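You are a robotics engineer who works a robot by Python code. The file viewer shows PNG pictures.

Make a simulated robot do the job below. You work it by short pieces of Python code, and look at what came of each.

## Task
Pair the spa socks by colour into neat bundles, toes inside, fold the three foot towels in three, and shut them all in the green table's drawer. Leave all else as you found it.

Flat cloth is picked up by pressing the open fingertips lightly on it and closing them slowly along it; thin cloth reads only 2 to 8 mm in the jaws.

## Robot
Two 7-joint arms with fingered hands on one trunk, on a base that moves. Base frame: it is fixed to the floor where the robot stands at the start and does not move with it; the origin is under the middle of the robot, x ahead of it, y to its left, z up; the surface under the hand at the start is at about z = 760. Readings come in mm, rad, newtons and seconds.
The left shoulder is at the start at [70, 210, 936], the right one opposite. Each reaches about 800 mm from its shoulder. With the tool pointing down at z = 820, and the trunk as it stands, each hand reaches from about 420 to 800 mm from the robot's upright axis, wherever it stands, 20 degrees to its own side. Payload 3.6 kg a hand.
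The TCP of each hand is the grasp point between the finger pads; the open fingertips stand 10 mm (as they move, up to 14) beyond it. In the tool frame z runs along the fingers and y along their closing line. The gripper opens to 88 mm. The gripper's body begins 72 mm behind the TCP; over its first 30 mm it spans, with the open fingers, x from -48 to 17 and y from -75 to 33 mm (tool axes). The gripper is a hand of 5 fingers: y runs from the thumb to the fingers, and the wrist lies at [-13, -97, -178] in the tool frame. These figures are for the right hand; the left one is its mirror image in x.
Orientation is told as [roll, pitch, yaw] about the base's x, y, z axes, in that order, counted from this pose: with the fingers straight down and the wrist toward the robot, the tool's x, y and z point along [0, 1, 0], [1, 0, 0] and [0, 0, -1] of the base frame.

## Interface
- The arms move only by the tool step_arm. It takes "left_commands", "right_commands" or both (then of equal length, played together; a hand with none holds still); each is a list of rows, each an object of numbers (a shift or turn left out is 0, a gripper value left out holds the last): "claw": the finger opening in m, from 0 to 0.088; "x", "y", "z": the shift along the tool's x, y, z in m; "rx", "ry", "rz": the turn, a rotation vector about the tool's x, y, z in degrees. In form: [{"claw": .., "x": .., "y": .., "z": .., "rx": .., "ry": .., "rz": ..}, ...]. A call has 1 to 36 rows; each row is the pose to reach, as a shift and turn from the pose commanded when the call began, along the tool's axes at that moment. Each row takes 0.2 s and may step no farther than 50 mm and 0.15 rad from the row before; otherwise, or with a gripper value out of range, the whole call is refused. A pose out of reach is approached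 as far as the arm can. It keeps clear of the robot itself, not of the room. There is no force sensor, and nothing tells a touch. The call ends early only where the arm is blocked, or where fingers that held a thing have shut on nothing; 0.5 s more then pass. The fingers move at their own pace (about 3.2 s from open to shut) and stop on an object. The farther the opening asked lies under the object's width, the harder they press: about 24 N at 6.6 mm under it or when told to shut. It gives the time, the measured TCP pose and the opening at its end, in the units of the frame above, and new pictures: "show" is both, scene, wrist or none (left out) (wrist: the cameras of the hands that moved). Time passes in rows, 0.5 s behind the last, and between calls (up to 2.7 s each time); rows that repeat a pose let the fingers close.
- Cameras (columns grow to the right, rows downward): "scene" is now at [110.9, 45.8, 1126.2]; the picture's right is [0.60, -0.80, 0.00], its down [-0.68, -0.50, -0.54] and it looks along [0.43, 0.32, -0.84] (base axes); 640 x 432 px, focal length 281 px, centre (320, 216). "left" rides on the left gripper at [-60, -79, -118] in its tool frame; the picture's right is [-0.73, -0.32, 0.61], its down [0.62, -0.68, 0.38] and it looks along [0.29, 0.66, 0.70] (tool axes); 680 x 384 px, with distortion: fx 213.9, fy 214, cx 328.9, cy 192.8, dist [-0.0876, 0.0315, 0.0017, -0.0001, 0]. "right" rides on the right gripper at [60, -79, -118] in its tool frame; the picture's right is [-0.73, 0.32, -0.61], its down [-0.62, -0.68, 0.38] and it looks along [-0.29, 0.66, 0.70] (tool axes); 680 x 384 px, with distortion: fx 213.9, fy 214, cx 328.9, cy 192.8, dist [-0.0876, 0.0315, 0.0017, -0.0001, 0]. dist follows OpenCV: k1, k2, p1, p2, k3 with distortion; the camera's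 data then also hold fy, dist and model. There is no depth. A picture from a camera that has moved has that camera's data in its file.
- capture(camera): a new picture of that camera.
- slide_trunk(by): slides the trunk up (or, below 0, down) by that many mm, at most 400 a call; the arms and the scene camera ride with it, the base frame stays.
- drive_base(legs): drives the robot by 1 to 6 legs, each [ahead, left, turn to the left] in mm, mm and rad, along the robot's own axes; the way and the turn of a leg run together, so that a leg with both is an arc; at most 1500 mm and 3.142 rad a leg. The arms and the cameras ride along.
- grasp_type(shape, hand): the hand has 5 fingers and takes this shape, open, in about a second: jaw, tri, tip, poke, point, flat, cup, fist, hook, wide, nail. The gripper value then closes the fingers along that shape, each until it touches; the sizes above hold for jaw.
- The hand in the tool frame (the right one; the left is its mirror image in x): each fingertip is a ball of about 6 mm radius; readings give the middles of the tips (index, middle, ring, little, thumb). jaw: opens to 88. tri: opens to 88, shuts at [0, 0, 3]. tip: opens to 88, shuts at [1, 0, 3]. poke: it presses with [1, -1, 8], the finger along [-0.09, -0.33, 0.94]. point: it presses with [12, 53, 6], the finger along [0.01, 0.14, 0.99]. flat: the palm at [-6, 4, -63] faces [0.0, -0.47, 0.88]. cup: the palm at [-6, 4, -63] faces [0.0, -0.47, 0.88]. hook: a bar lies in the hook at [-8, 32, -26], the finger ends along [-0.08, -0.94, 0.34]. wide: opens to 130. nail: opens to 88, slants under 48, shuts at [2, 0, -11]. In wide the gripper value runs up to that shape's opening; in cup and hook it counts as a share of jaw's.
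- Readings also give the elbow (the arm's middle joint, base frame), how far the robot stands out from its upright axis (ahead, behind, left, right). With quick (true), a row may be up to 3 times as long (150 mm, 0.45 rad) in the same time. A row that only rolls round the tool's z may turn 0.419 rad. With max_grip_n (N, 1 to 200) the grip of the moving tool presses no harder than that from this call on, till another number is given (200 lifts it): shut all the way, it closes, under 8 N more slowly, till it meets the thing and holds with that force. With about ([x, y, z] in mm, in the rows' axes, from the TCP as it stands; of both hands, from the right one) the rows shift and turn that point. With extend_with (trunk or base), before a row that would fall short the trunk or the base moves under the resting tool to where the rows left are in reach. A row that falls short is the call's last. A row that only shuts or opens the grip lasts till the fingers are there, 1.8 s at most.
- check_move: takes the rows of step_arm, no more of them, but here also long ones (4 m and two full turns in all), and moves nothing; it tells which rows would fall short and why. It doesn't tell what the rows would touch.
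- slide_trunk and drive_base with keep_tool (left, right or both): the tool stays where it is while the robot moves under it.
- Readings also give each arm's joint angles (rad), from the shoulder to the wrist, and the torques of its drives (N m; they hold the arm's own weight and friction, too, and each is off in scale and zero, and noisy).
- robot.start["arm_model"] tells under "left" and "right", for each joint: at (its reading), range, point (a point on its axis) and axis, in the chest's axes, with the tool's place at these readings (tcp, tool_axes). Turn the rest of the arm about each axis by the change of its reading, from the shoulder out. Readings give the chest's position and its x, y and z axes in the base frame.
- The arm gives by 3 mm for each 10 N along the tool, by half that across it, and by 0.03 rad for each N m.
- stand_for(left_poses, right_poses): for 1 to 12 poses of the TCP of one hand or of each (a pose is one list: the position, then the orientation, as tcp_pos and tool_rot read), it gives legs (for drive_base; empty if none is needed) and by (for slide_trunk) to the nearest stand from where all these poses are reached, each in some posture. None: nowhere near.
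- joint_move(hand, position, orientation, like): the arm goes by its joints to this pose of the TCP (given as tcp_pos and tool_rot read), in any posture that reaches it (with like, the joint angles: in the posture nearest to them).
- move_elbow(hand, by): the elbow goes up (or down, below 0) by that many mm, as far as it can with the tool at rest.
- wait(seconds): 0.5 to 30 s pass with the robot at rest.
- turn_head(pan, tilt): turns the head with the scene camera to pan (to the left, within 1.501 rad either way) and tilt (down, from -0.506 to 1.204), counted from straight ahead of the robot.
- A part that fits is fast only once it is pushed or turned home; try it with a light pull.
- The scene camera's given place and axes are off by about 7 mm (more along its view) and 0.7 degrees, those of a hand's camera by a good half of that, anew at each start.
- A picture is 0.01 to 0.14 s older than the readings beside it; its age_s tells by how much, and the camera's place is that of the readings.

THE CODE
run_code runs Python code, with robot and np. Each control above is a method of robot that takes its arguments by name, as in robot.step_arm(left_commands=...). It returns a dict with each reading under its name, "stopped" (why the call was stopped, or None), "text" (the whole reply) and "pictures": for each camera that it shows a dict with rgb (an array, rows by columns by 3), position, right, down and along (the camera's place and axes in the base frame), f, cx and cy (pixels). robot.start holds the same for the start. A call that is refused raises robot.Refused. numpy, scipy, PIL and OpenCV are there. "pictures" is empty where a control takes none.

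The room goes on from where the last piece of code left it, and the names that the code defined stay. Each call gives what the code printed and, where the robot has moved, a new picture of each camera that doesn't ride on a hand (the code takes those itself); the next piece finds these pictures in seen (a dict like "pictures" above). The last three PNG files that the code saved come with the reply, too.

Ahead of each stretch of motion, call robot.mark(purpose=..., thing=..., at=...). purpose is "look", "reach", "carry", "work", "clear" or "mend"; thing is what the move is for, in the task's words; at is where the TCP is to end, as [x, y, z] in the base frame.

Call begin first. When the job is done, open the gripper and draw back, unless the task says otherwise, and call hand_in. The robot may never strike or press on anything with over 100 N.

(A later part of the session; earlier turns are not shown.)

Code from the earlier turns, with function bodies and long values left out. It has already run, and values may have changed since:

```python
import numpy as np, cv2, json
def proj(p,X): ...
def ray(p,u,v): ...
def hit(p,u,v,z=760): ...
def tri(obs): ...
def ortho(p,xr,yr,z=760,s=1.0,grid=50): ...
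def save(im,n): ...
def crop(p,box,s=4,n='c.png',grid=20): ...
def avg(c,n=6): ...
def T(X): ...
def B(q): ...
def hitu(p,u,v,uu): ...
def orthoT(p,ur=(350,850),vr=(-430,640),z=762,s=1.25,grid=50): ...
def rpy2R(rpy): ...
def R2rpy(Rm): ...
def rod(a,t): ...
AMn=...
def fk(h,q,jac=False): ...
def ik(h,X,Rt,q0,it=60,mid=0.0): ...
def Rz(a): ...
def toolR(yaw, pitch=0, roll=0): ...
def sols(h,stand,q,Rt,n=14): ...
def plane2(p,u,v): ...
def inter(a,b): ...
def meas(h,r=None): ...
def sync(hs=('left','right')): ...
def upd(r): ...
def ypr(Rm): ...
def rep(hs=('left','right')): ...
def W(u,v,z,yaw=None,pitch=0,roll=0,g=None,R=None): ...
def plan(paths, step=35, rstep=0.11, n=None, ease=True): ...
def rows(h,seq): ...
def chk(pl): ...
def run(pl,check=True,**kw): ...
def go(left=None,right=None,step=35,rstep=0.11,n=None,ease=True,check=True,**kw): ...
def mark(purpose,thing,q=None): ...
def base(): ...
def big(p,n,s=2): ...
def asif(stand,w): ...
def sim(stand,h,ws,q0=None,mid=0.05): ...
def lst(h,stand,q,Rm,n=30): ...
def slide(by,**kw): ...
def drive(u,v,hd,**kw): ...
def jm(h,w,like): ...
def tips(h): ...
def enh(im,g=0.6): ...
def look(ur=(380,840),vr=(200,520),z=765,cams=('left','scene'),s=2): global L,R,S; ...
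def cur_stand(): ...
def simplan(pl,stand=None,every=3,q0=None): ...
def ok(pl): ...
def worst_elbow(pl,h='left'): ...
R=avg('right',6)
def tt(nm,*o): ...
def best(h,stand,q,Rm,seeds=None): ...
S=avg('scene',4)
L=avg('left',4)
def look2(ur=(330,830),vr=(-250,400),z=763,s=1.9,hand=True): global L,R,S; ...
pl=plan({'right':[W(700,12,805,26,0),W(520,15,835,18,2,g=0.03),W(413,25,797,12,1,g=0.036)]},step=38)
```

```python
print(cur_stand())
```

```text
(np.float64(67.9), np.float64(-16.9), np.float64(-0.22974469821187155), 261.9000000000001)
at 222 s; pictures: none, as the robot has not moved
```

```python
VC=110
def both(u,z,pitch,sp=206,yaw=18,vc=None,g=None,du=0):
    vc=VC if vc is None else vc
    return W(u+du,vc+sp/2,z,-yaw,pitch,g=g),W(u-du,vc-sp/2,z,yaw,pitch,g=g)
def pb(lst_,**kw):
    return plan({'left':[a for a,b in lst_],'right':[b for a,b in lst_]},**kw)
seq=[both(440,830,20),both(520,980,40),both(610,1130,55),both(500,1000,40),both(375,880,15),both(420,850,-10),both(470,785,-28),both(600,770,2),both(500,880,25),both(385,790,40)]
for st in [(20,110,0,262),(-10,110,0,262)]:
    print(st)
    sim(st,'left',[a for a,b in seq]);sim(st,'right',[b for a,b in seq])
print(AMn['left']['rg'].round(2).tolist())
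```

```text
(20, 110, 0, 262)
    left [440.0, 213.0, 830.0] err 0.0 elbow [244.0, 544.0, 1057.0] wrist [300.0, 272.0, 964.0] [0.85, 0.91, -1.7, 2.22, -0.28, -1.07, 1.55]
    left [520.0, 213.0, 980.0] err 0.0 elbow [242.0, 556.0, 1075.0] wrist [345.0, 283.0, 1054.0] [0.86, 0.97, -1.35, 2.31, -0.28, -0.99, 1.45]
    left [610.0, 213.0, 1130.0] err 0.0 elbow [280.0, 535.0, 1091.0] wrist [423.0, 287.0, 1153.0] [0.99, 0.86, -1.05, 2.14, -0.11, -0.85, 1.28]
    left [500.0, 213.0, 1000.0] err 0.0 elbow [216.0, 553.0, 1044.0] wrist [325.0, 283.0, 1074.0] [0.61, 0.95, -1.06, 2.41, -0.2, -1.03, 1.24]
    left [375.0, 213.0, 880.0] err 11.0 elbow [184.0, 551.0, 1020.0] wrist [253.0, 267.0, 1019.0] [0.44, 0.94, -1.25, 2.48, -0.13, -1.24, 1.19]
    left [420.0, 213.0, 850.0] err 0.0 elbow [260.0, 519.0, 1039.0] wrist [362.0, 245.0, 1042.0] [0.78, 0.8, -1.27, 2.2, 0.58, -1.38, 1.01]
    left [470.0, 213.0, 785.0] err 0.0 elbow [307.0, 463.0, 1036.0] wrist [472.0, 226.0, 988.0] [0.91, 0.58, -1.35, 1.66, 0.9, -1.34, 0.75]
    left [600.0, 213.0, 770.0] err 0.0 elbow [299.0, 451.0, 1016.0] wrist [506.0, 257.0, 944.0] [0.82, 0.53, -1.25, 1.41, 0.51, -0.82, 0.74]
    left [500.0, 213.0, 880.0] err 0.0 elbow [203.0, 529.0, 1004.0] wrist [349.0, 275.0, 1000.0] [0.47, 0.83, -1.05, 2.17, -0.1, -0.95, 1.09]
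    left [385.0, 213.0, 790.0] err 0.0 elbow [59.0, 514.0, 962.0] wrist [210.0, 283.0, 864.0] [-0.2, 0.76, -0.91, 2.06, -1.24, -0.69, 1.68]
    right [440.0, 7.0, 830.0] err 0.1 elbow [313.0, -298.0, 1122.0] wrist [300.0, -52.0, 964.0] [1.32, 0.77, -2.25, 2.22, -0.28, -1.17, 1.93]
    right [520.0, 7.0, 980.0] err 0.0 elbow [278.0, -337.0, 1134.0] wrist [345.0, -63.0, 1054.0] [1.28, 0.96, -1.82, 2.31, -0.33, -1.08, 1.72]
    right [610.0, 7.0, 1130.0] err 0.0 elbow [291.0, -328.0, 1146.0] wrist [422.0, -67.0, 1153.0] [1.3, 0.92, -1.41, 2.14, -0.18, -0.89, 1.55]
    right [500.0, 7.0, 1000.0] err 0.0 elbow [242.0, -344.0, 1084.0] wrist [325.0, -63.0, 1074.0] [0.9, 1.0, -1.37, 2.41, -0.24, -1.07, 1.43]
    right [375.0, 7.0, 880.0] err 10.8 elbow [237.0, -336.0, 1062.0] wrist [253.0, -46.0, 1020.0] [0.84, 0.96, -1.68, 2.48, -0.14, -1.28, 1.44]
    right [420.0, 7.0, 850.0] err 0.0 elbow [287.0, -305.0, 1079.0] wrist [363.0, -25.0, 1042.0] [1.03, 0.82, -1.54, 2.2, 0.62, -1.28, 1.16]
    right [470.0, 7.0, 785.0] err 0.0 elbow [326.0, -247.0, 1066.0] wrist [472.0, -6.0, 988.0] [1.06, 0.59, -1.57, 1.66, 1.0, -1.23, 0.84]
    right [600.0, 7.0, 770.0] err 0.0 elbow [313.0, -237.0, 1035.0] wrist [506.0, -37.0, 944.0] [0.93, 0.55, -1.42, 1.42, 0.54, -0.78, 0.85]
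    right [500.0, 7.0, 880.0] err 0.0 elbow [219.0, -317.0, 1020.0] wrist [349.0, -55.0, 1000.0] [0.58, 0.86, -1.18, 2.17, -0.12, -0.97, 1.2]
    right [385.0, 7.0, 790.0] err 0.0 elbow [89.0, -308.0, 969.0] wrist [210.0, -63.0, 864.0] [-0.06, 0.82, -1.08, 2.06, -1.21, -0.81, 1.73]
(-10, 110, 0, 262)
    left [440.0, 213.0, 830.0] err 0.0 elbow [227.0, 538.0, 1062.0] wrist [300.0, 272.0, 964.0] [0.9, 0.88, -1.69, 2.14, -0.21, -1.0, 1.54]
    left [520.0, 213.0, 980.0] err 0.0 elbow [224.0, 549.0, 1077.0] wrist [345.0, 283.0, 1054.0] [0.9, 0.93, -1.34, 2.2, -0.24, -0.93, 1.44]
    left [610.0, 213.0, 1130.0] err 0.0 elbow [262.0, 525.0, 1093.0] wrist [423.0, 287.0, 1153.0] [1.03, 0.81, -1.06, 2.02, -0.1, -0.78, 1.27]
    left [500.0, 213.0, 1000.0] err 0.0 elbow [200.0, 546.0, 1045.0] wrist [325.0, 283.0, 1074.0] [0.67, 0.91, -1.06, 2.31, -0.15, -0.97, 1.22]
    left [375.0, 213.0, 880.0] err 0.0 elbow [157.0, 547.0, 1016.0] wrist [246.0, 268.0, 1027.0] [0.44, 0.92, -1.15, 2.44, -0.04, -1.22, 1.12]
    left [420.0, 213.0, 850.0] err 0.0 elbow [235.0, 508.0, 1030.0] wrist [362.0, 245.0, 1042.0] [0.76, 0.75, -1.18, 2.09, 0.61, -1.37, 0.91]
    left [470.0, 213.0, 785.0] err 0.0 elbow [285.0, 446.0, 1032.0] wrist [472.0, 226.0, 988.0] [0.9, 0.52, -1.29, 1.52, 0.91, -1.35, 0.65]
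    left [600.0, 213.0, 770.0] err 0.0 elbow [280.0, 429.0, 1015.0] wrist [506.0, 257.0, 944.0] [0.84, 0.45, -1.2, 1.26, 0.58, -0.78, 0.61]
    left [500.0, 213.0, 880.0] err 0.0 elbow [184.0, 517.0, 999.0] wrist [349.0, 275.0, 1000.0] [0.49, 0.78, -1.0, 2.08, -0.03, -0.9, 1.02]
    left [385.0, 213.0, 790.0] err 0.0 elbow [27.0, 496.0, 948.0] wrist [210.0, 283.0, 864.0] [-0.21, 0.68, -0.78, 2.01, -1.15, -0.57, 1.58]
    right [440.0, 7.0, 830.0] err 0.1 elbow [289.0, -294.0, 1128.0] wrist [300.0, -52.0, 964.0] [1.35, 0.75, -2.22, 2.14, -0.23, -1.09, 1.93]
    right [520.0, 7.0, 980.0] err 0.0 elbow [257.0, -330.0, 1137.0] wrist [345.0, -63.0, 1054.0] [1.3, 0.93, -1.8, 2.2, -0.29, -1.0, 1.72]
    right [610.0, 7.0, 1130.0] err 0.0 elbow [272.0, -318.0, 1145.0] wrist [422.0, -67.0, 1153.0] [1.31, 0.87, -1.4, 2.02, -0.18, -0.81, 1.55]
    right [500.0, 7.0, 1000.0] err 0.0 elbow [223.0, -337.0, 1086.0] wrist [325.0, -63.0, 1074.0] [0.94, 0.96, -1.35, 2.31, -0.2, -1.01, 1.42]
    right [375.0, 7.0, 880.0] err 0.0 elbow [187.0, -334.0, 1042.0] wrist [246.0, -48.0, 1027.0] [0.66, 0.95, -1.39, 2.44, -0.05, -1.24, 1.27]
    right [420.0, 7.0, 850.0] err 0.0 elbow [251.0, -295.0, 1055.0] wrist [363.0, -25.0, 1042.0] [0.9, 0.77, -1.35, 2.09, 0.65, -1.31, 1.0]
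    right [470.0, 7.0, 785.0] err 0.0 elbow [295.0, -231.0, 1049.0] wrist [472.0, -6.0, 988.0] [0.99, 0.53, -1.41, 1.52, 0.98, -1.29, 0.7]
    right [600.0, 7.0, 770.0] err 0.0 elbow [288.0, -214.0, 1025.0] wrist [506.0, -37.0, 944.0] [0.9, 0.47, -1.3, 1.26, 0.6, -0.76, 0.68]
    right [500.0, 7.0, 880.0] err 0.0 elbow [194.0, -303.0, 1008.0] wrist [349.0, -55.0, 1000.0] [0.56, 0.8, -1.08, 2.08, -0.04, -0.91, 1.08]
    right [385.0, 7.0, 790.0] err 0.0 elbow [47.0, -290.0, 954.0] wrist [210.0, -63.0, 864.0] [-0.12, 0.73, -0.9, 2.02, -1.15, -0.65, 1.64]
[[-1.15, 2.97], [-0.4, 2.57], [-2.57, 2.57], [0.03, 2.51], [-2.86, 2.86], [-1.41, 1.41], [-3.0, 3.0]]
at 222 s; pictures: none, as the robot has not moved
```

```python
mark('work','purple foot towel',(440,213,815))
l,r=both(435,812,18,sp=206)
go(left=[l],right=[r],step=22)
drive(-10,70,0,keep_tool='both')
rep()
pl=pb([both(520,980,40),both(615,1135,52)],step=32)
print(worst_elbow(pl),chk(pl))
look2((350,830),(-420,620),762,1.2)
```

```text
CHECK: right hand would fall short: row 4, 5 (row 4: joint 3, 6 at its end (1 is at the shoulder); short by 10.0 mm and 0.07 rad; another posture of the arm reaches the last pose; with extend_with the robot looks for a place from which the rows are in reach)
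Traceback (most recent call last):
  File "code81", line 3, in <module>
    go(left=[l],right=[r],step=22)
    ~~^^^^^^^^^^^^^^^^^^^^^^^^^^^^
  File "code8", line 73, in go
    return run(plan(p,step,rstep,n,ease),check,**kw)
  File "code8", line 63, in run
    if t.strip()!='every row is in reach': print('CHECK:',t); raise RuntimeError('not in reach')
                                                              ^^^^^^^^^^^^^^^^^^^^^^^^^^^^^^^^^^
RuntimeError: not in reach
at 222 s; pictures: scene
```

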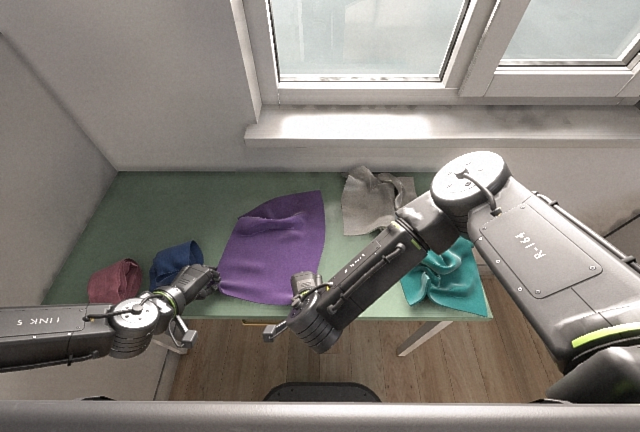

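```python
for w in [W(435,18,785,18,8),W(435,18,790,25,14),W(440,18,795,30,15),W(435,12,800,30,18),W(450,15,800,18,18),W(450,15,800,25,14)]:
    print(T(w[0]).round(),ypr(w[1]).round(),chk(plan({'right':[w]},step=22))[:120])
```

```text
[435.  18. 785.] [18.  8.  0.] every row is in reach
[435.  18. 790.] [25. 14.  0.] every row is in reach
[440.  18. 795.] [30. 15.  0.] every row is in reach
[435.  12. 800.] [30. 18.  0.] every row is in reach
[450.  15. 800.] [18. 18. -0.] right hand would fall short: row 5 (row 5: joint 3, 6 at its end (1 is at the shoulder); short by 5.0 mm and 0.035 rad; 
[450.  15. 800.] [25. 14.  0.] every row is in reach
at 222 s; pictures: scene
```

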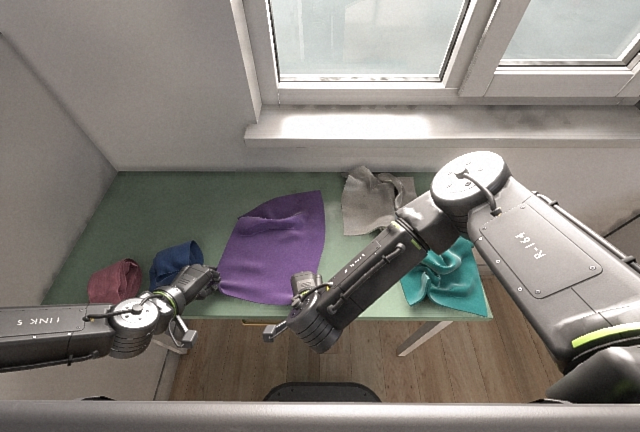

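```python
mark('work','purple foot towel',(435,15,790))
go(right=[W(435,17,790,26,13)],step=18)
r=drive(-10,70,0,keep_tool='both');print(r['stopped'])
rep()
pl=pb([both(520,980,40),both(615,1135,52)],step=32)
print(worst_elbow(pl),chk(pl))
look2((350,830),(-420,620),762,1.2)
```

```text
None
t 226.8 base [-16.7, 67.3, 1197.5] -0.1
  left [430.5, 220.9, 784.4] [-20.0, 13.9, -0.2] err [0.0, 0.0, 0.0] grip 5.2 elbow [230.8, 512.2, 1097.0]
     q [1.101, 0.955, -1.995, 2.058, -0.23, -0.833, 1.709] tau [8.28, 4.25, 3.41, 2.04, -0.38, -0.39, -0.07]
  right [434.7, 15.7, 791.0] [26.3, 13.0, -0.1] err [0.0, 0.0, 0.0] grip 2.6 elbow [328.5, -278.6, 1132.0]
     q [1.401, 0.527, -2.316, 2.002, -0.106, -0.972, 1.958] tau [9.71, 2.97, 3.12, 1.5, -0.55, -0.54, -0.06]
532 every row is in reach
at 227 s; pictures: scene, a.png, b.png
```

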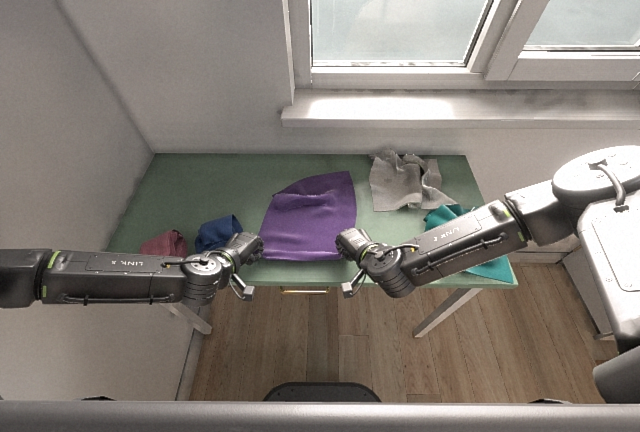

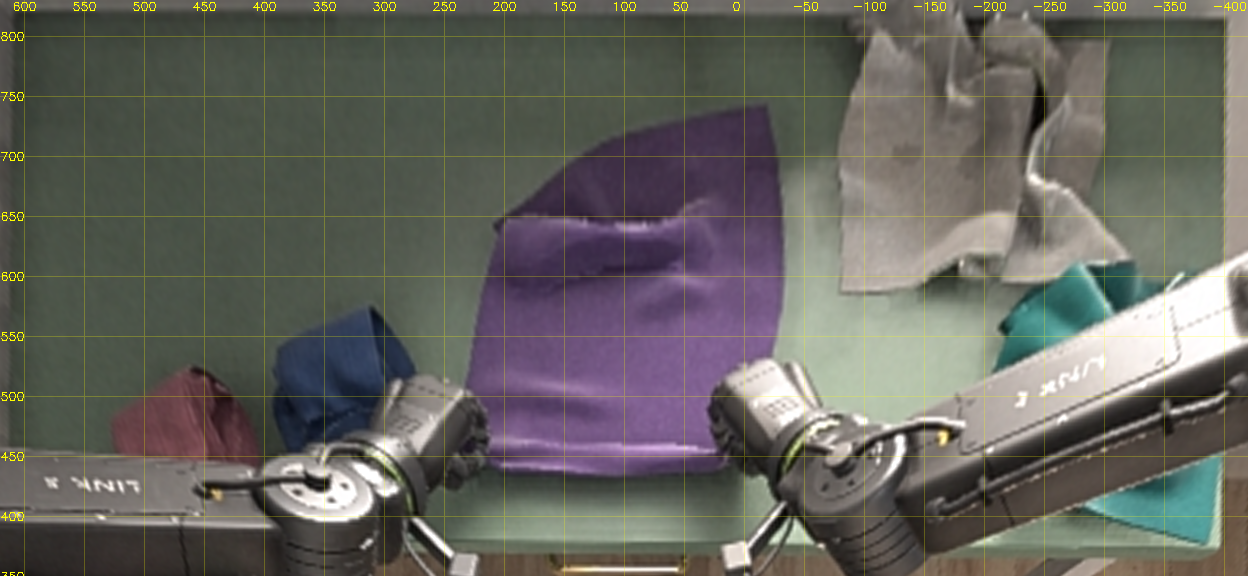

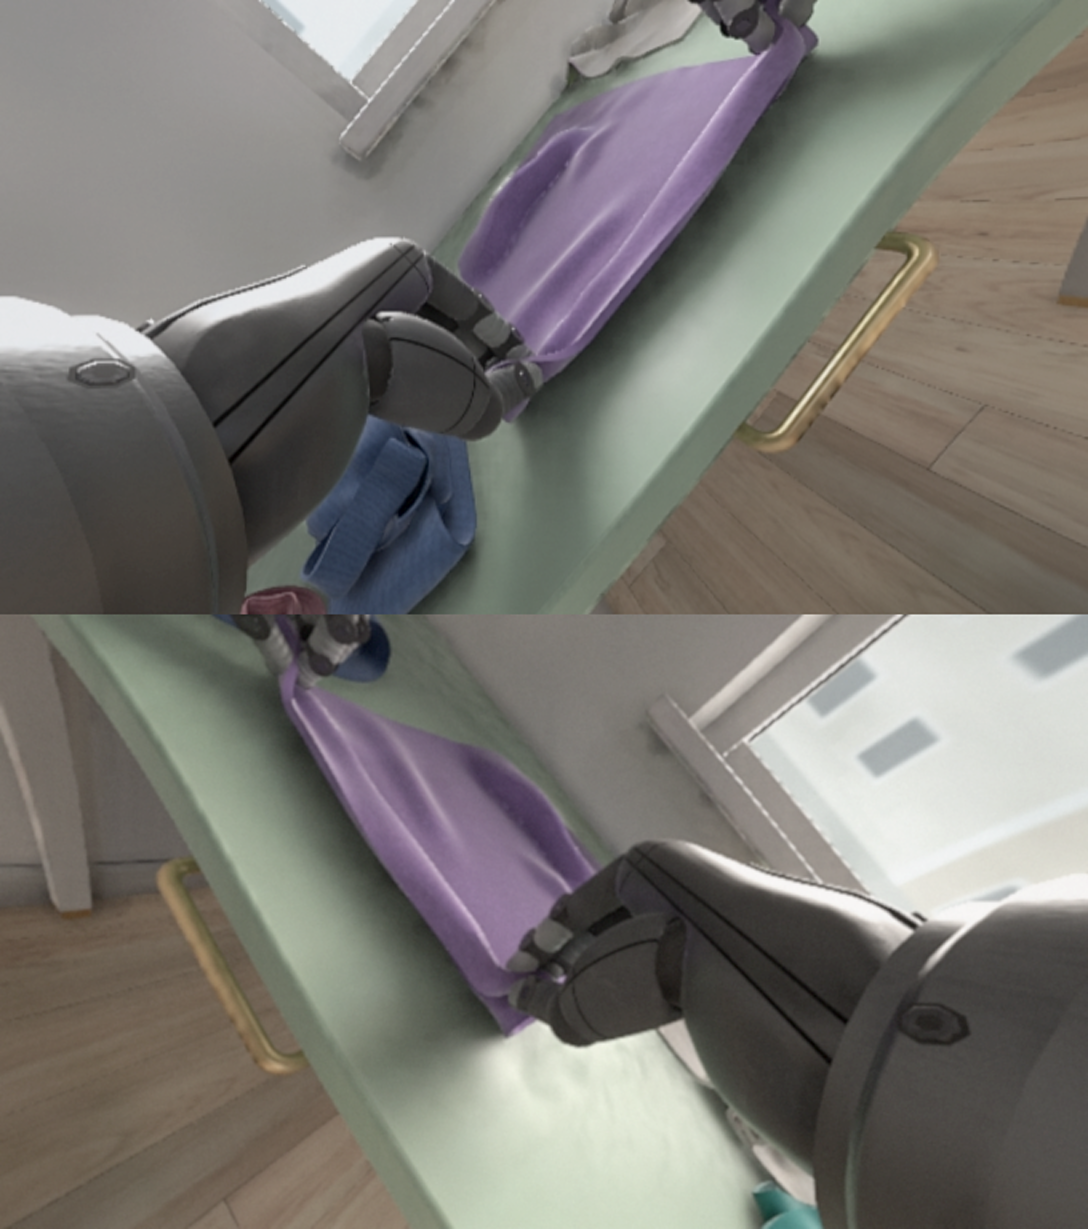

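```python
mark('work','purple foot towel',(605,211,1105))
pl=pb([both(505,960,36,sp=202,yaw=20),both(605,1105,48,sp=202,yaw=20)],step=32)
print(worst_elbow(pl));run(pl);rep()
look2((350,830),(-420,620),762,1.2);big(S,'c.png')
```

```text
534
t 230.1 base [-16.6, 67.2, 1199.0] -0.1
  left [605.1, 211.1, 1105.6] [-19.9, 47.8, -0.2] err [0.1, 0.1, 0.6] grip 4.8 elbow [246.5, 522.2, 1190.0]
     q [1.538, 1.012, -1.679, 2.033, -0.079, -0.67, 1.644] tau [9.86, -0.32, 6.27, 0.12, -0.51, -0.16, 0.08]
  right [604.8, 9.6, 1105.5] [20.4, 47.8, -0.2] err [-0.2, 0.6, 0.5] grip 2.6 elbow [304.8, -328.5, 1229.0]
     q [1.73, 0.737, -1.909, 2.007, -0.086, -0.899, 1.829] tau [10.42, -0.19, 5.85, -0.12, -0.98, -0.28, 0.05]
at 231 s; pictures: scene, a.png, b.png, c.png
```

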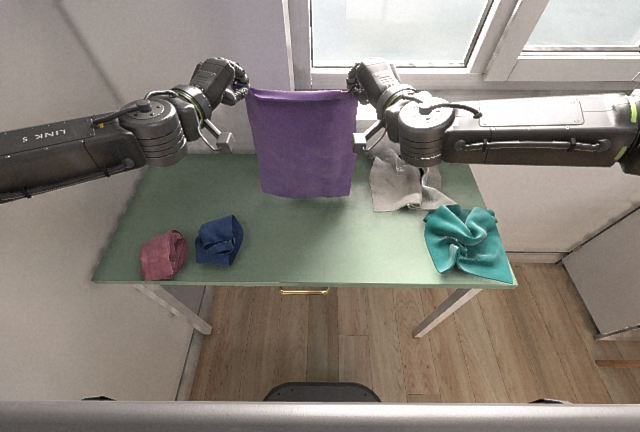

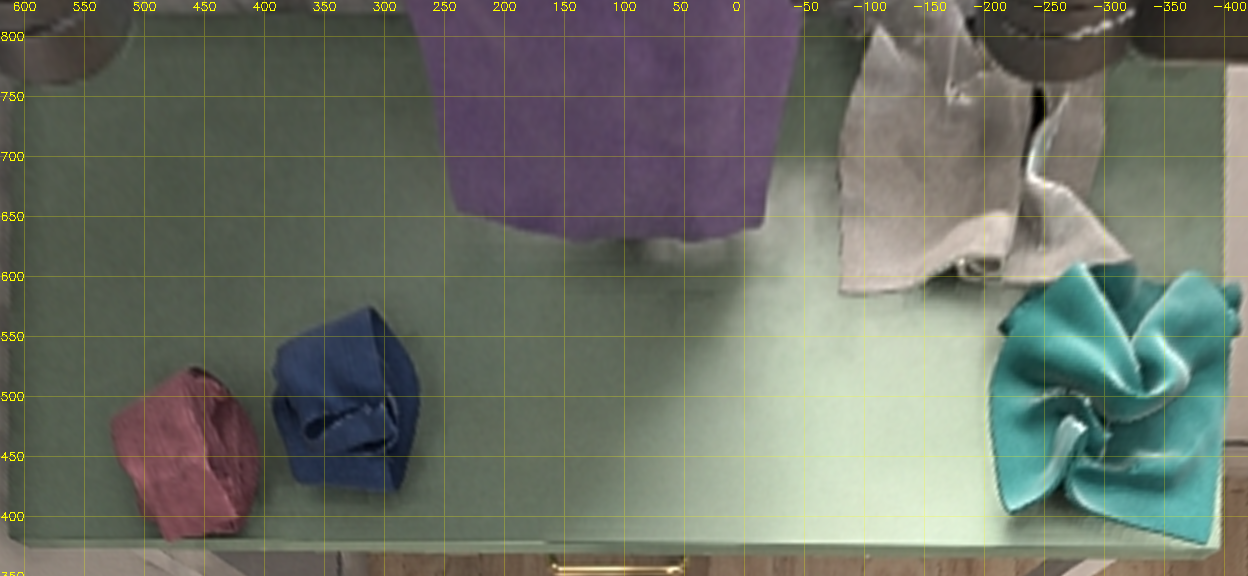

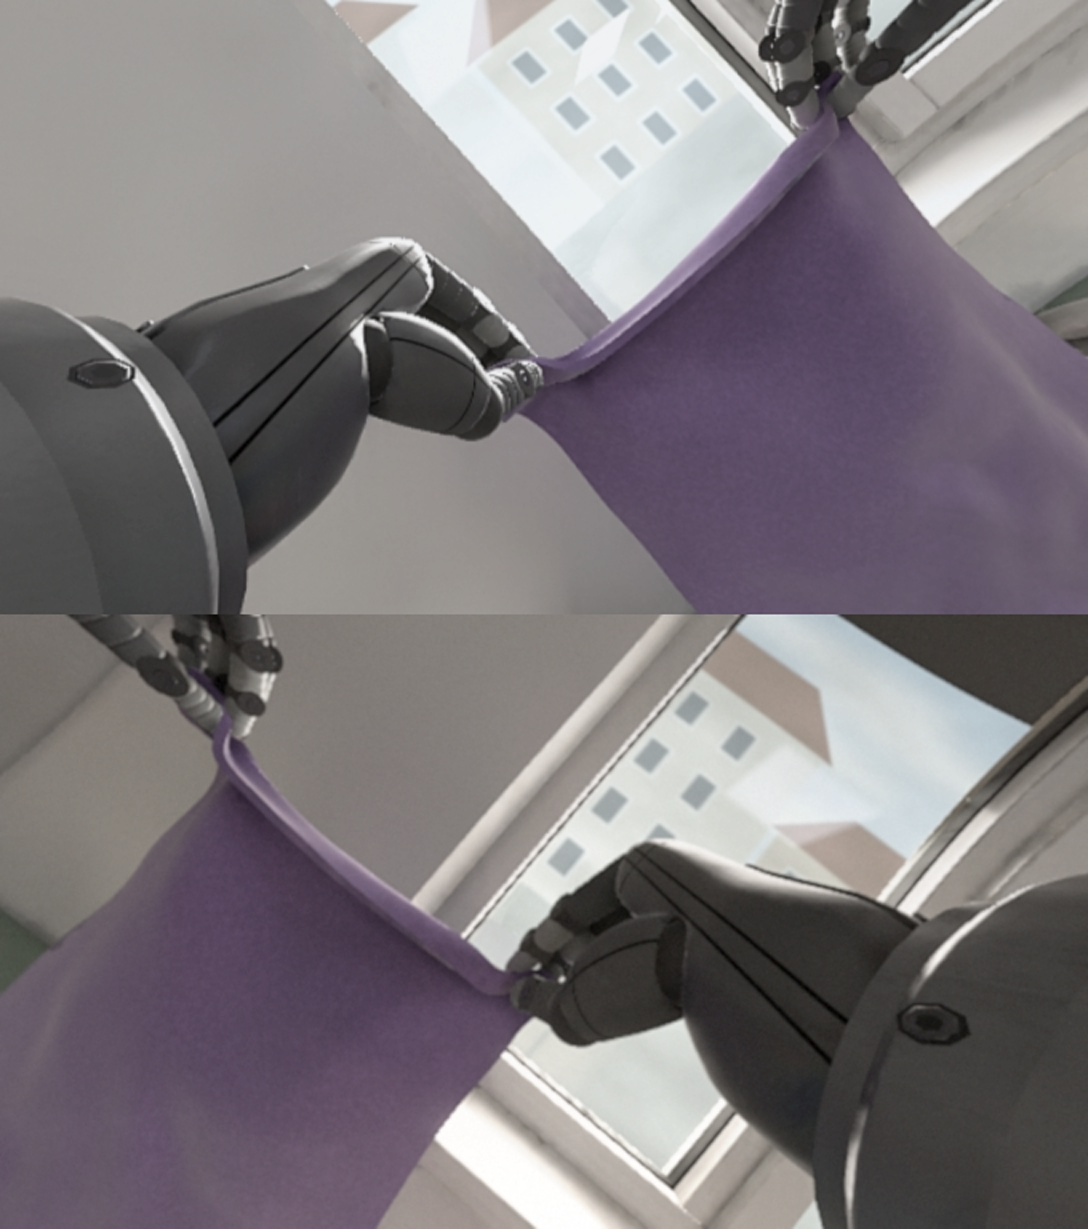

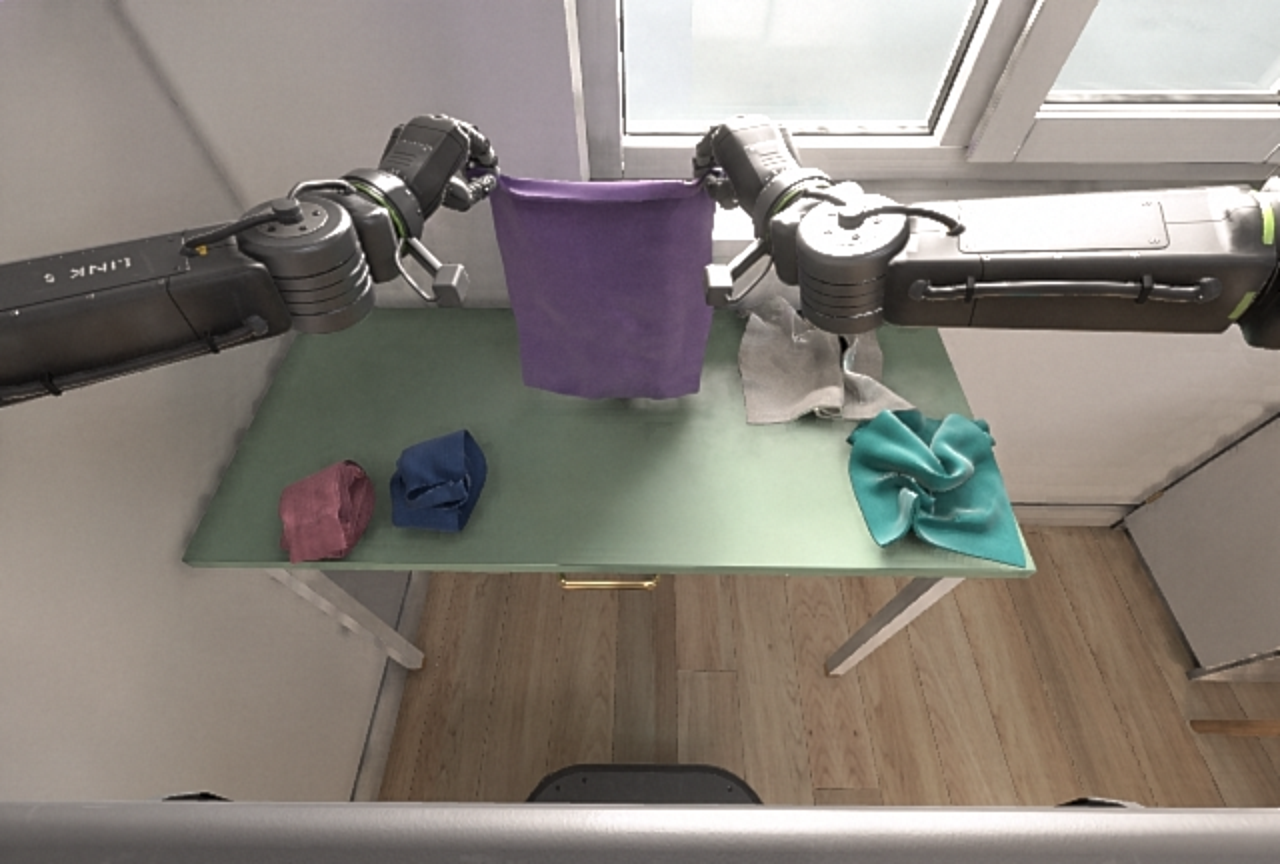

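```python
mark('work','purple foot towel',(400,211,890))
pl=pb([both(560,1075,42,sp=202,yaw=20),both(470,980,26,sp=202,yaw=20),both(398,888,8,sp=202,yaw=20)],step=28)
print(worst_elbow(pl));run(pl);rep()
look2((330,760),(-150,400),762,2.0)
```

```text
542
t 234.1 base [-16.6, 67.2, 1198.8] -0.1
  left [398.0, 211.5, 888.2] [-20.1, 8.0, -0.2] err [0.0, 0.5, 0.2] grip 4.1 elbow [227.7, 531.7, 1155.0]
     q [1.386, 1.059, -2.0, 2.402, 0.22, -1.016, 1.466] tau [7.95, 2.07, 4.17, 1.86, -0.32, -0.04, -0.05]
  right [397.9, 9.6, 888.1] [19.8, 8.2, -0.1] err [-0.1, 0.6, 0.1] grip 2.6 elbow [319.1, -308.3, 1172.0]
     q [1.525, 0.646, -2.131, 2.34, 0.26, -1.225, 1.768] tau [8.88, 1.03, 3.82, 1.42, -0.66, -0.18, -0.04]
at 235 s; pictures: scene, a.png, b.png
```

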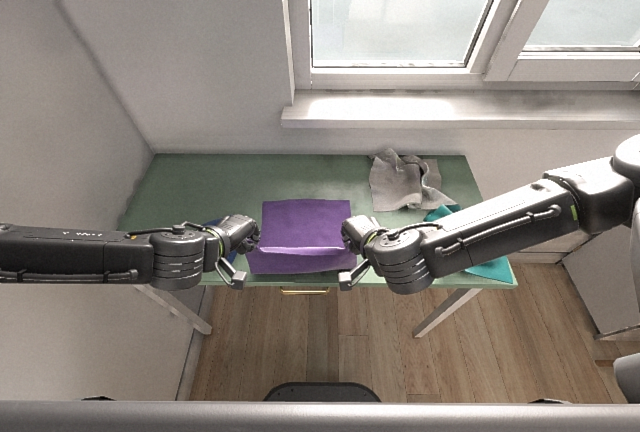

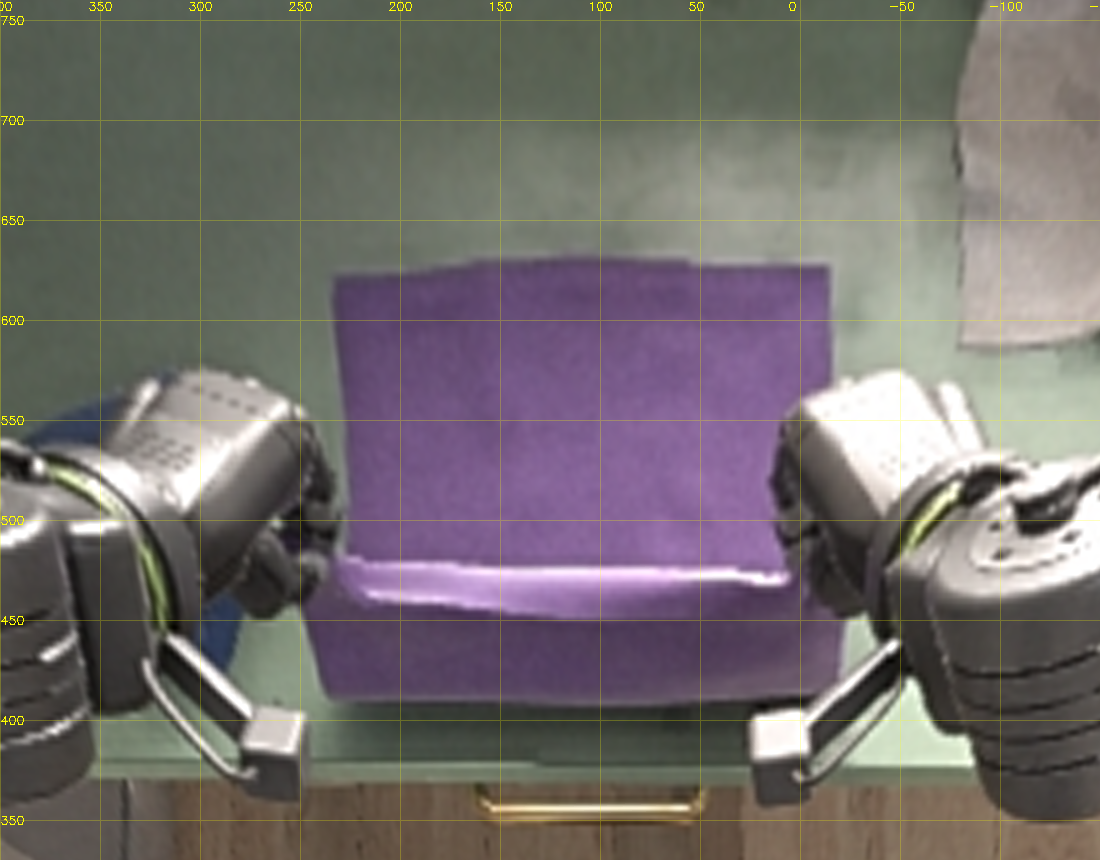

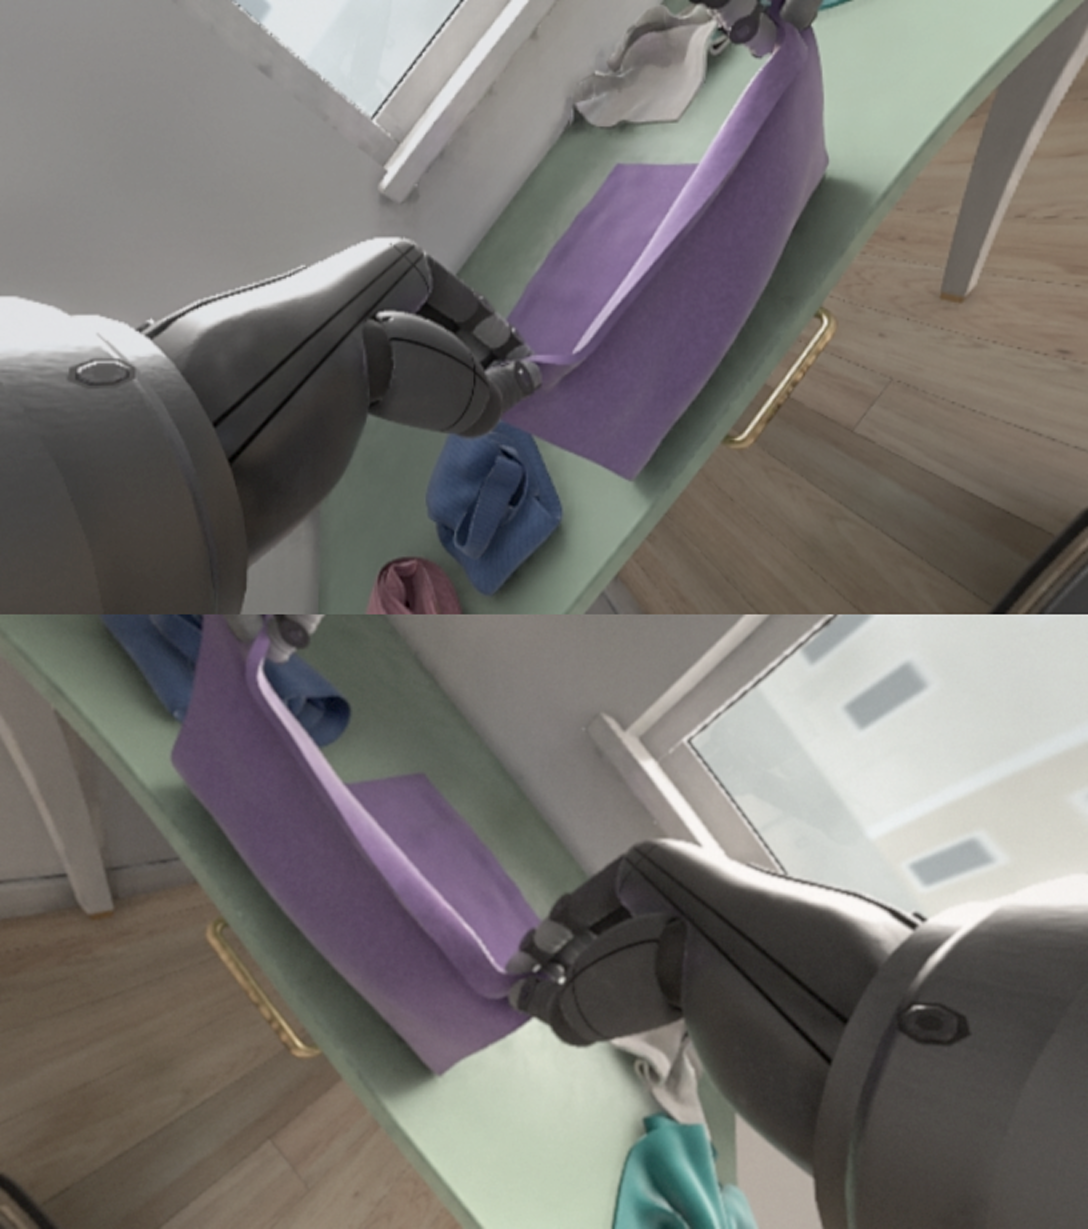

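```python
print(T(hit(L,617/1.6,164/1.6,763)),T(hit(R,424/1.6,(773-614.4)/1.6,763)))
sp=202
def arc(pts): return pb([both(*p[:3],sp=p[3],yaw=p[4]) for p in pts],step=22,rstep=0.1)
pl=arc([(425,865,-6,200,12),(455,822,-22,198,6),(467,788,-30,198,4)])
print(worst_elbow(pl),chk(pl));simplan(pl,every=3)
save(np.hstack([orthoT(L,(360,680),(-60,280),763,1.8),orthoT(R,(360,680),(-60,280),763,1.8)]),'a.png')
```

```text
[625.3 -14.5 763. ] [619.3 242.7 763. ]
531 every row is in reach
    left [401.0, 211.0, 886.0] [-19.0, 6.0, -0.0] e0 elb [229.0, 526.0, 1158.0] wr [295.0, 261.0, 1052.0] [1.4, 1.03, -1.99, 2.35, 0.29, -1.0, 1.45]
    left [425.0, 210.0, 865.0] [-12.0, -6.0, -0.0] e0 elb [267.0, 495.0, 1165.0] wr [352.0, 239.0, 1052.0] [1.46, 0.88, -1.98, 2.15, 0.65, -1.04, 1.4]
    left [453.0, 209.0, 826.0] [-7.0, -21.0, -0.0] e0 elb [301.0, 454.0, 1160.0] wr [426.0, 225.0, 1027.0] [1.46, 0.7, -1.99, 1.81, 1.05, -1.0, 1.21]
    left [467.0, 209.0, 788.0] [-4.0, -30.0, -0.0] e0 elb [317.0, 421.0, 1138.0] wr [473.0, 221.0, 990.0] [1.38, 0.58, -1.98, 1.53, 1.3, -0.99, 1.02]
    right [401.0, 9.0, 886.0] [19.0, 6.0, 0.0] e0 elb [314.0, -306.0, 1176.0] wr [296.0, -41.0, 1052.0] [1.54, 0.63, -2.12, 2.28, 0.34, -1.17, 1.74]
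    right [425.0, 10.0, 865.0] [12.0, -6.0, 0.0] e0 elb [329.0, -279.0, 1184.0] wr [352.0, -18.0, 1052.0] [1.57, 0.53, -2.08, 2.07, 0.7, -1.1, 1.66]
    right [453.0, 11.0, 826.0] [7.0, -21.0, 0.0] e0 elb [342.0, -245.0, 1172.0] wr [426.0, -5.0, 1027.0] [1.52, 0.42, -2.07, 1.72, 1.12, -0.99, 1.4]
    right [467.0, 11.0, 788.0] [4.0, -30.0, -0.0] e0 elb [346.0, -217.0, 1142.0] wr [473.0, -1.0, 990.0] [1.42, 0.32, -2.05, 1.42, 1.37, -0.98, 1.16]
at 235 s; pictures: scene, a.png
```

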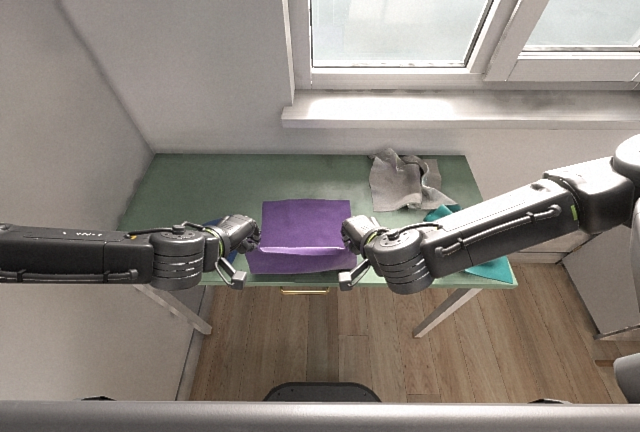

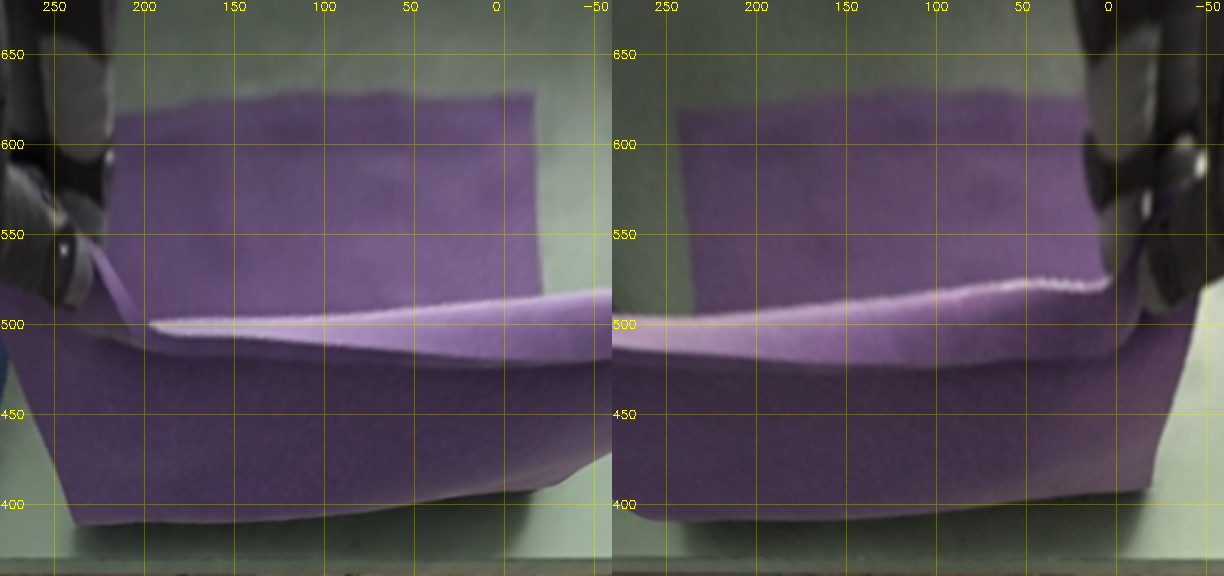

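```python
mark('work','purple foot towel',(467,209,788))
run(pl);rep()
look2((330,760),(-150,400),765,2.0)
```

```text
t 237.7 base [-16.6, 67.2, 1197.4] -0.1
  left [466.8, 209.1, 788.8] [-4.1, -29.8, 0.0] err [-0.2, 0.1, 0.8] grip 0.0 elbow [320.9, 429.0, 1136.0]
     q [1.382, 0.602, -1.967, 1.588, 1.257, -1.009, 1.058] tau [11.34, 0.13, 4.77, 0.33, -0.04, 0.04, 0.05]
  right [466.8, 11.1, 788.1] [4.0, -30.1, 0.0] err [-0.2, 0.1, 0.1] grip 2.6 elbow [353.3, -222.9, 1143.0]
     q [1.433, 0.347, -2.053, 1.487, 1.335, -0.986, 1.204] tau [11.66, 0.4, 4.05, 0.55, -0.29, 0.03, 0.02]
at 238 s; pictures: scene, a.png, b.png
```

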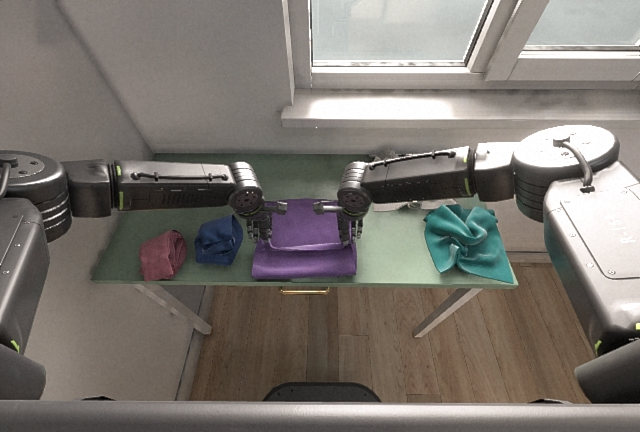

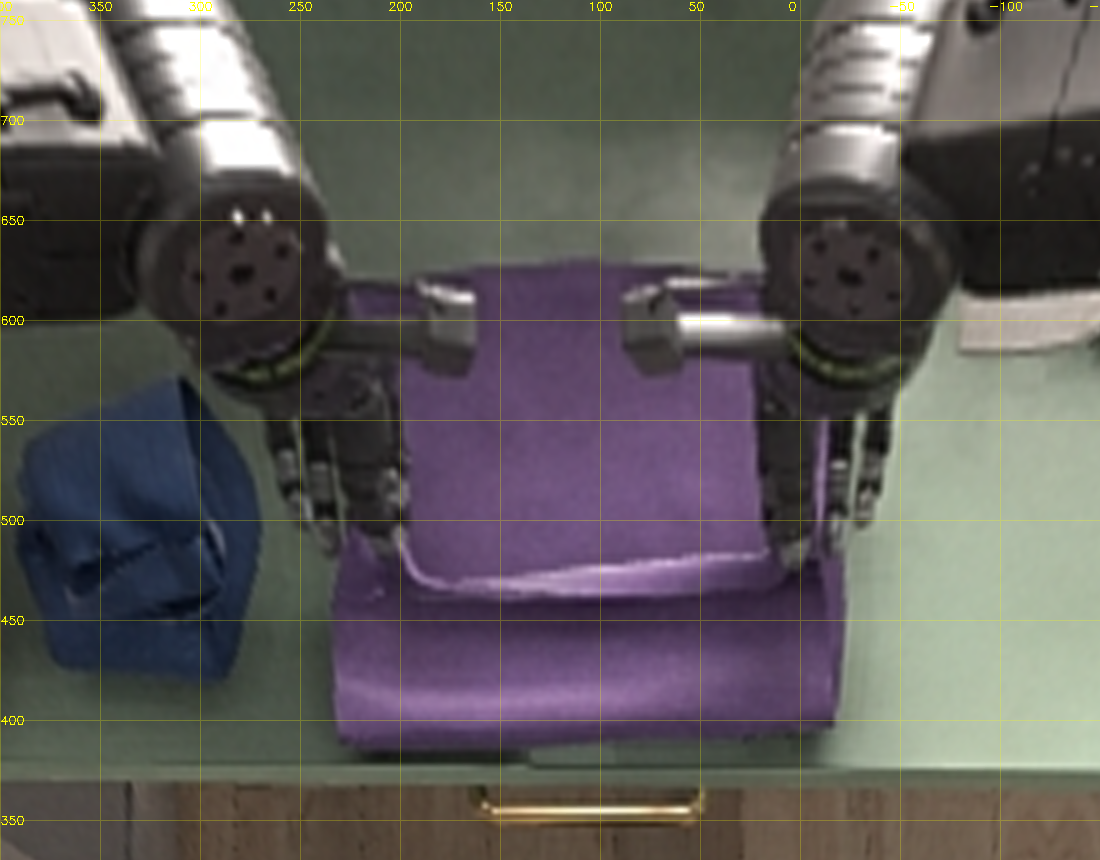

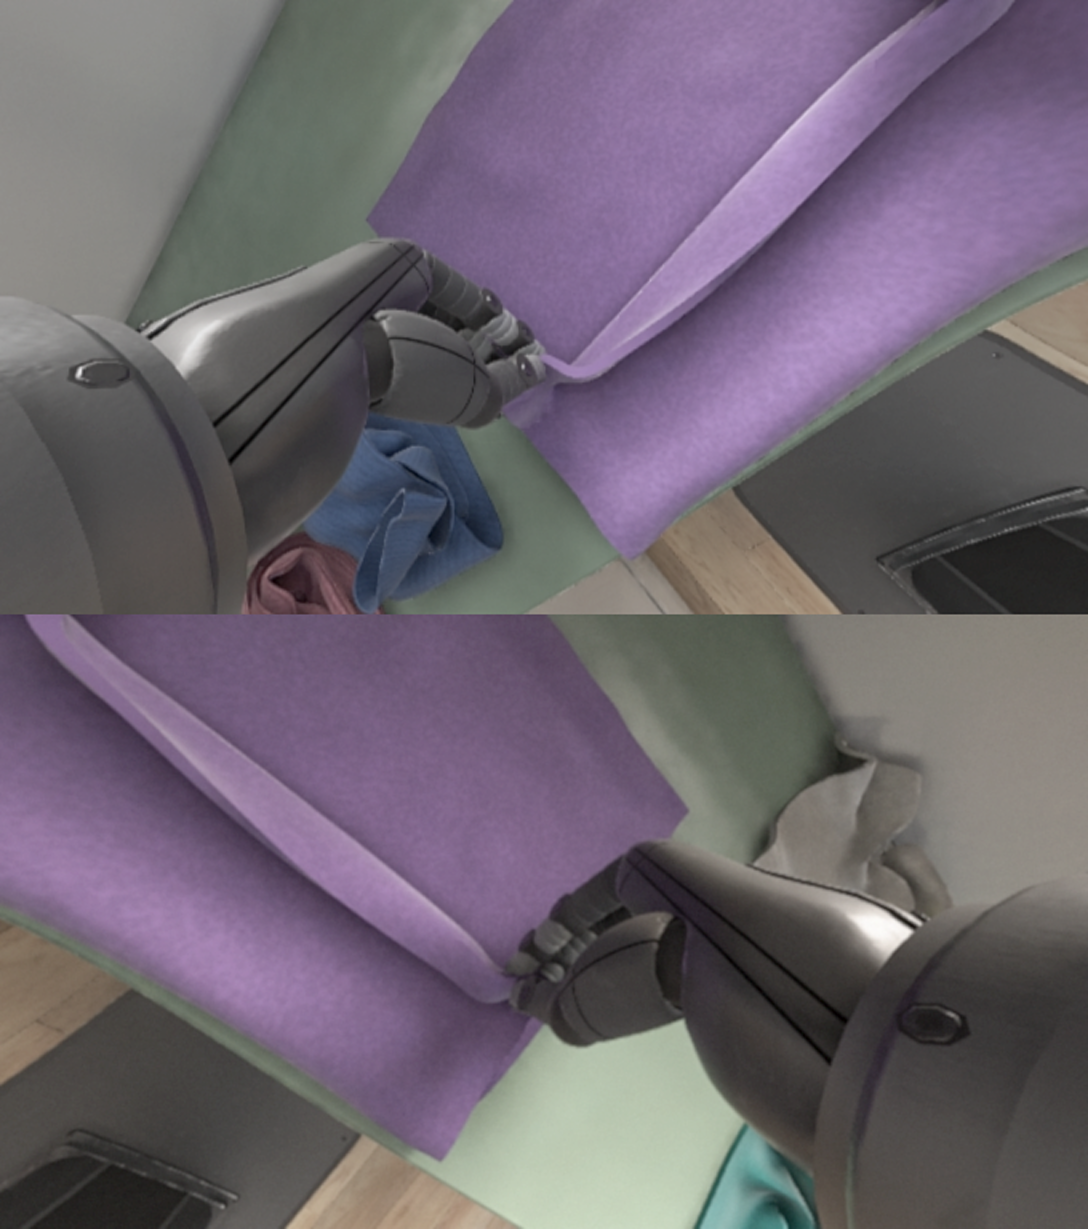

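```python
mark('clear','purple foot towel',(530,212,786))
pl=pb([both(471,785,-27,sp=200,yaw=4,g=0.018),both(490,782,-18,sp=200,yaw=4,g=0.026),both(535,786,-8,sp=204,yaw=4,g=0.034)],step=14)
print(len(pl['left']));run(pl);rep()
look2((330,760),(-150,400),765,2.0)
```

```text
10
t 240.6 base [-16.6, 67.2, 1196.8] -0.1
  left [535.0, 212.1, 786.1] [-4.1, -8.0, 0.2] err [0.0, 0.1, 0.1] grip 33.3 elbow [316.9, 432.7, 1129.0]
     q [1.358, 0.616, -1.988, 1.59, 0.775, -0.841, 1.347] tau [12.55, 1.11, 5.04, 0.63, -0.16, 0.12, -0.03]
  right [534.9, 8.2, 786.0] [4.1, -7.9, -0.1] err [-0.1, 0.2, 0.0] grip 31.8 elbow [351.9, -226.6, 1141.0]
     q [1.429, 0.354, -2.101, 1.504, 0.827, -0.869, 1.534] tau [11.67, 0.86, 4.43, 0.22, -0.47, 0.04, 0.02]
at 241 s; pictures: scene, a.png, b.png
```

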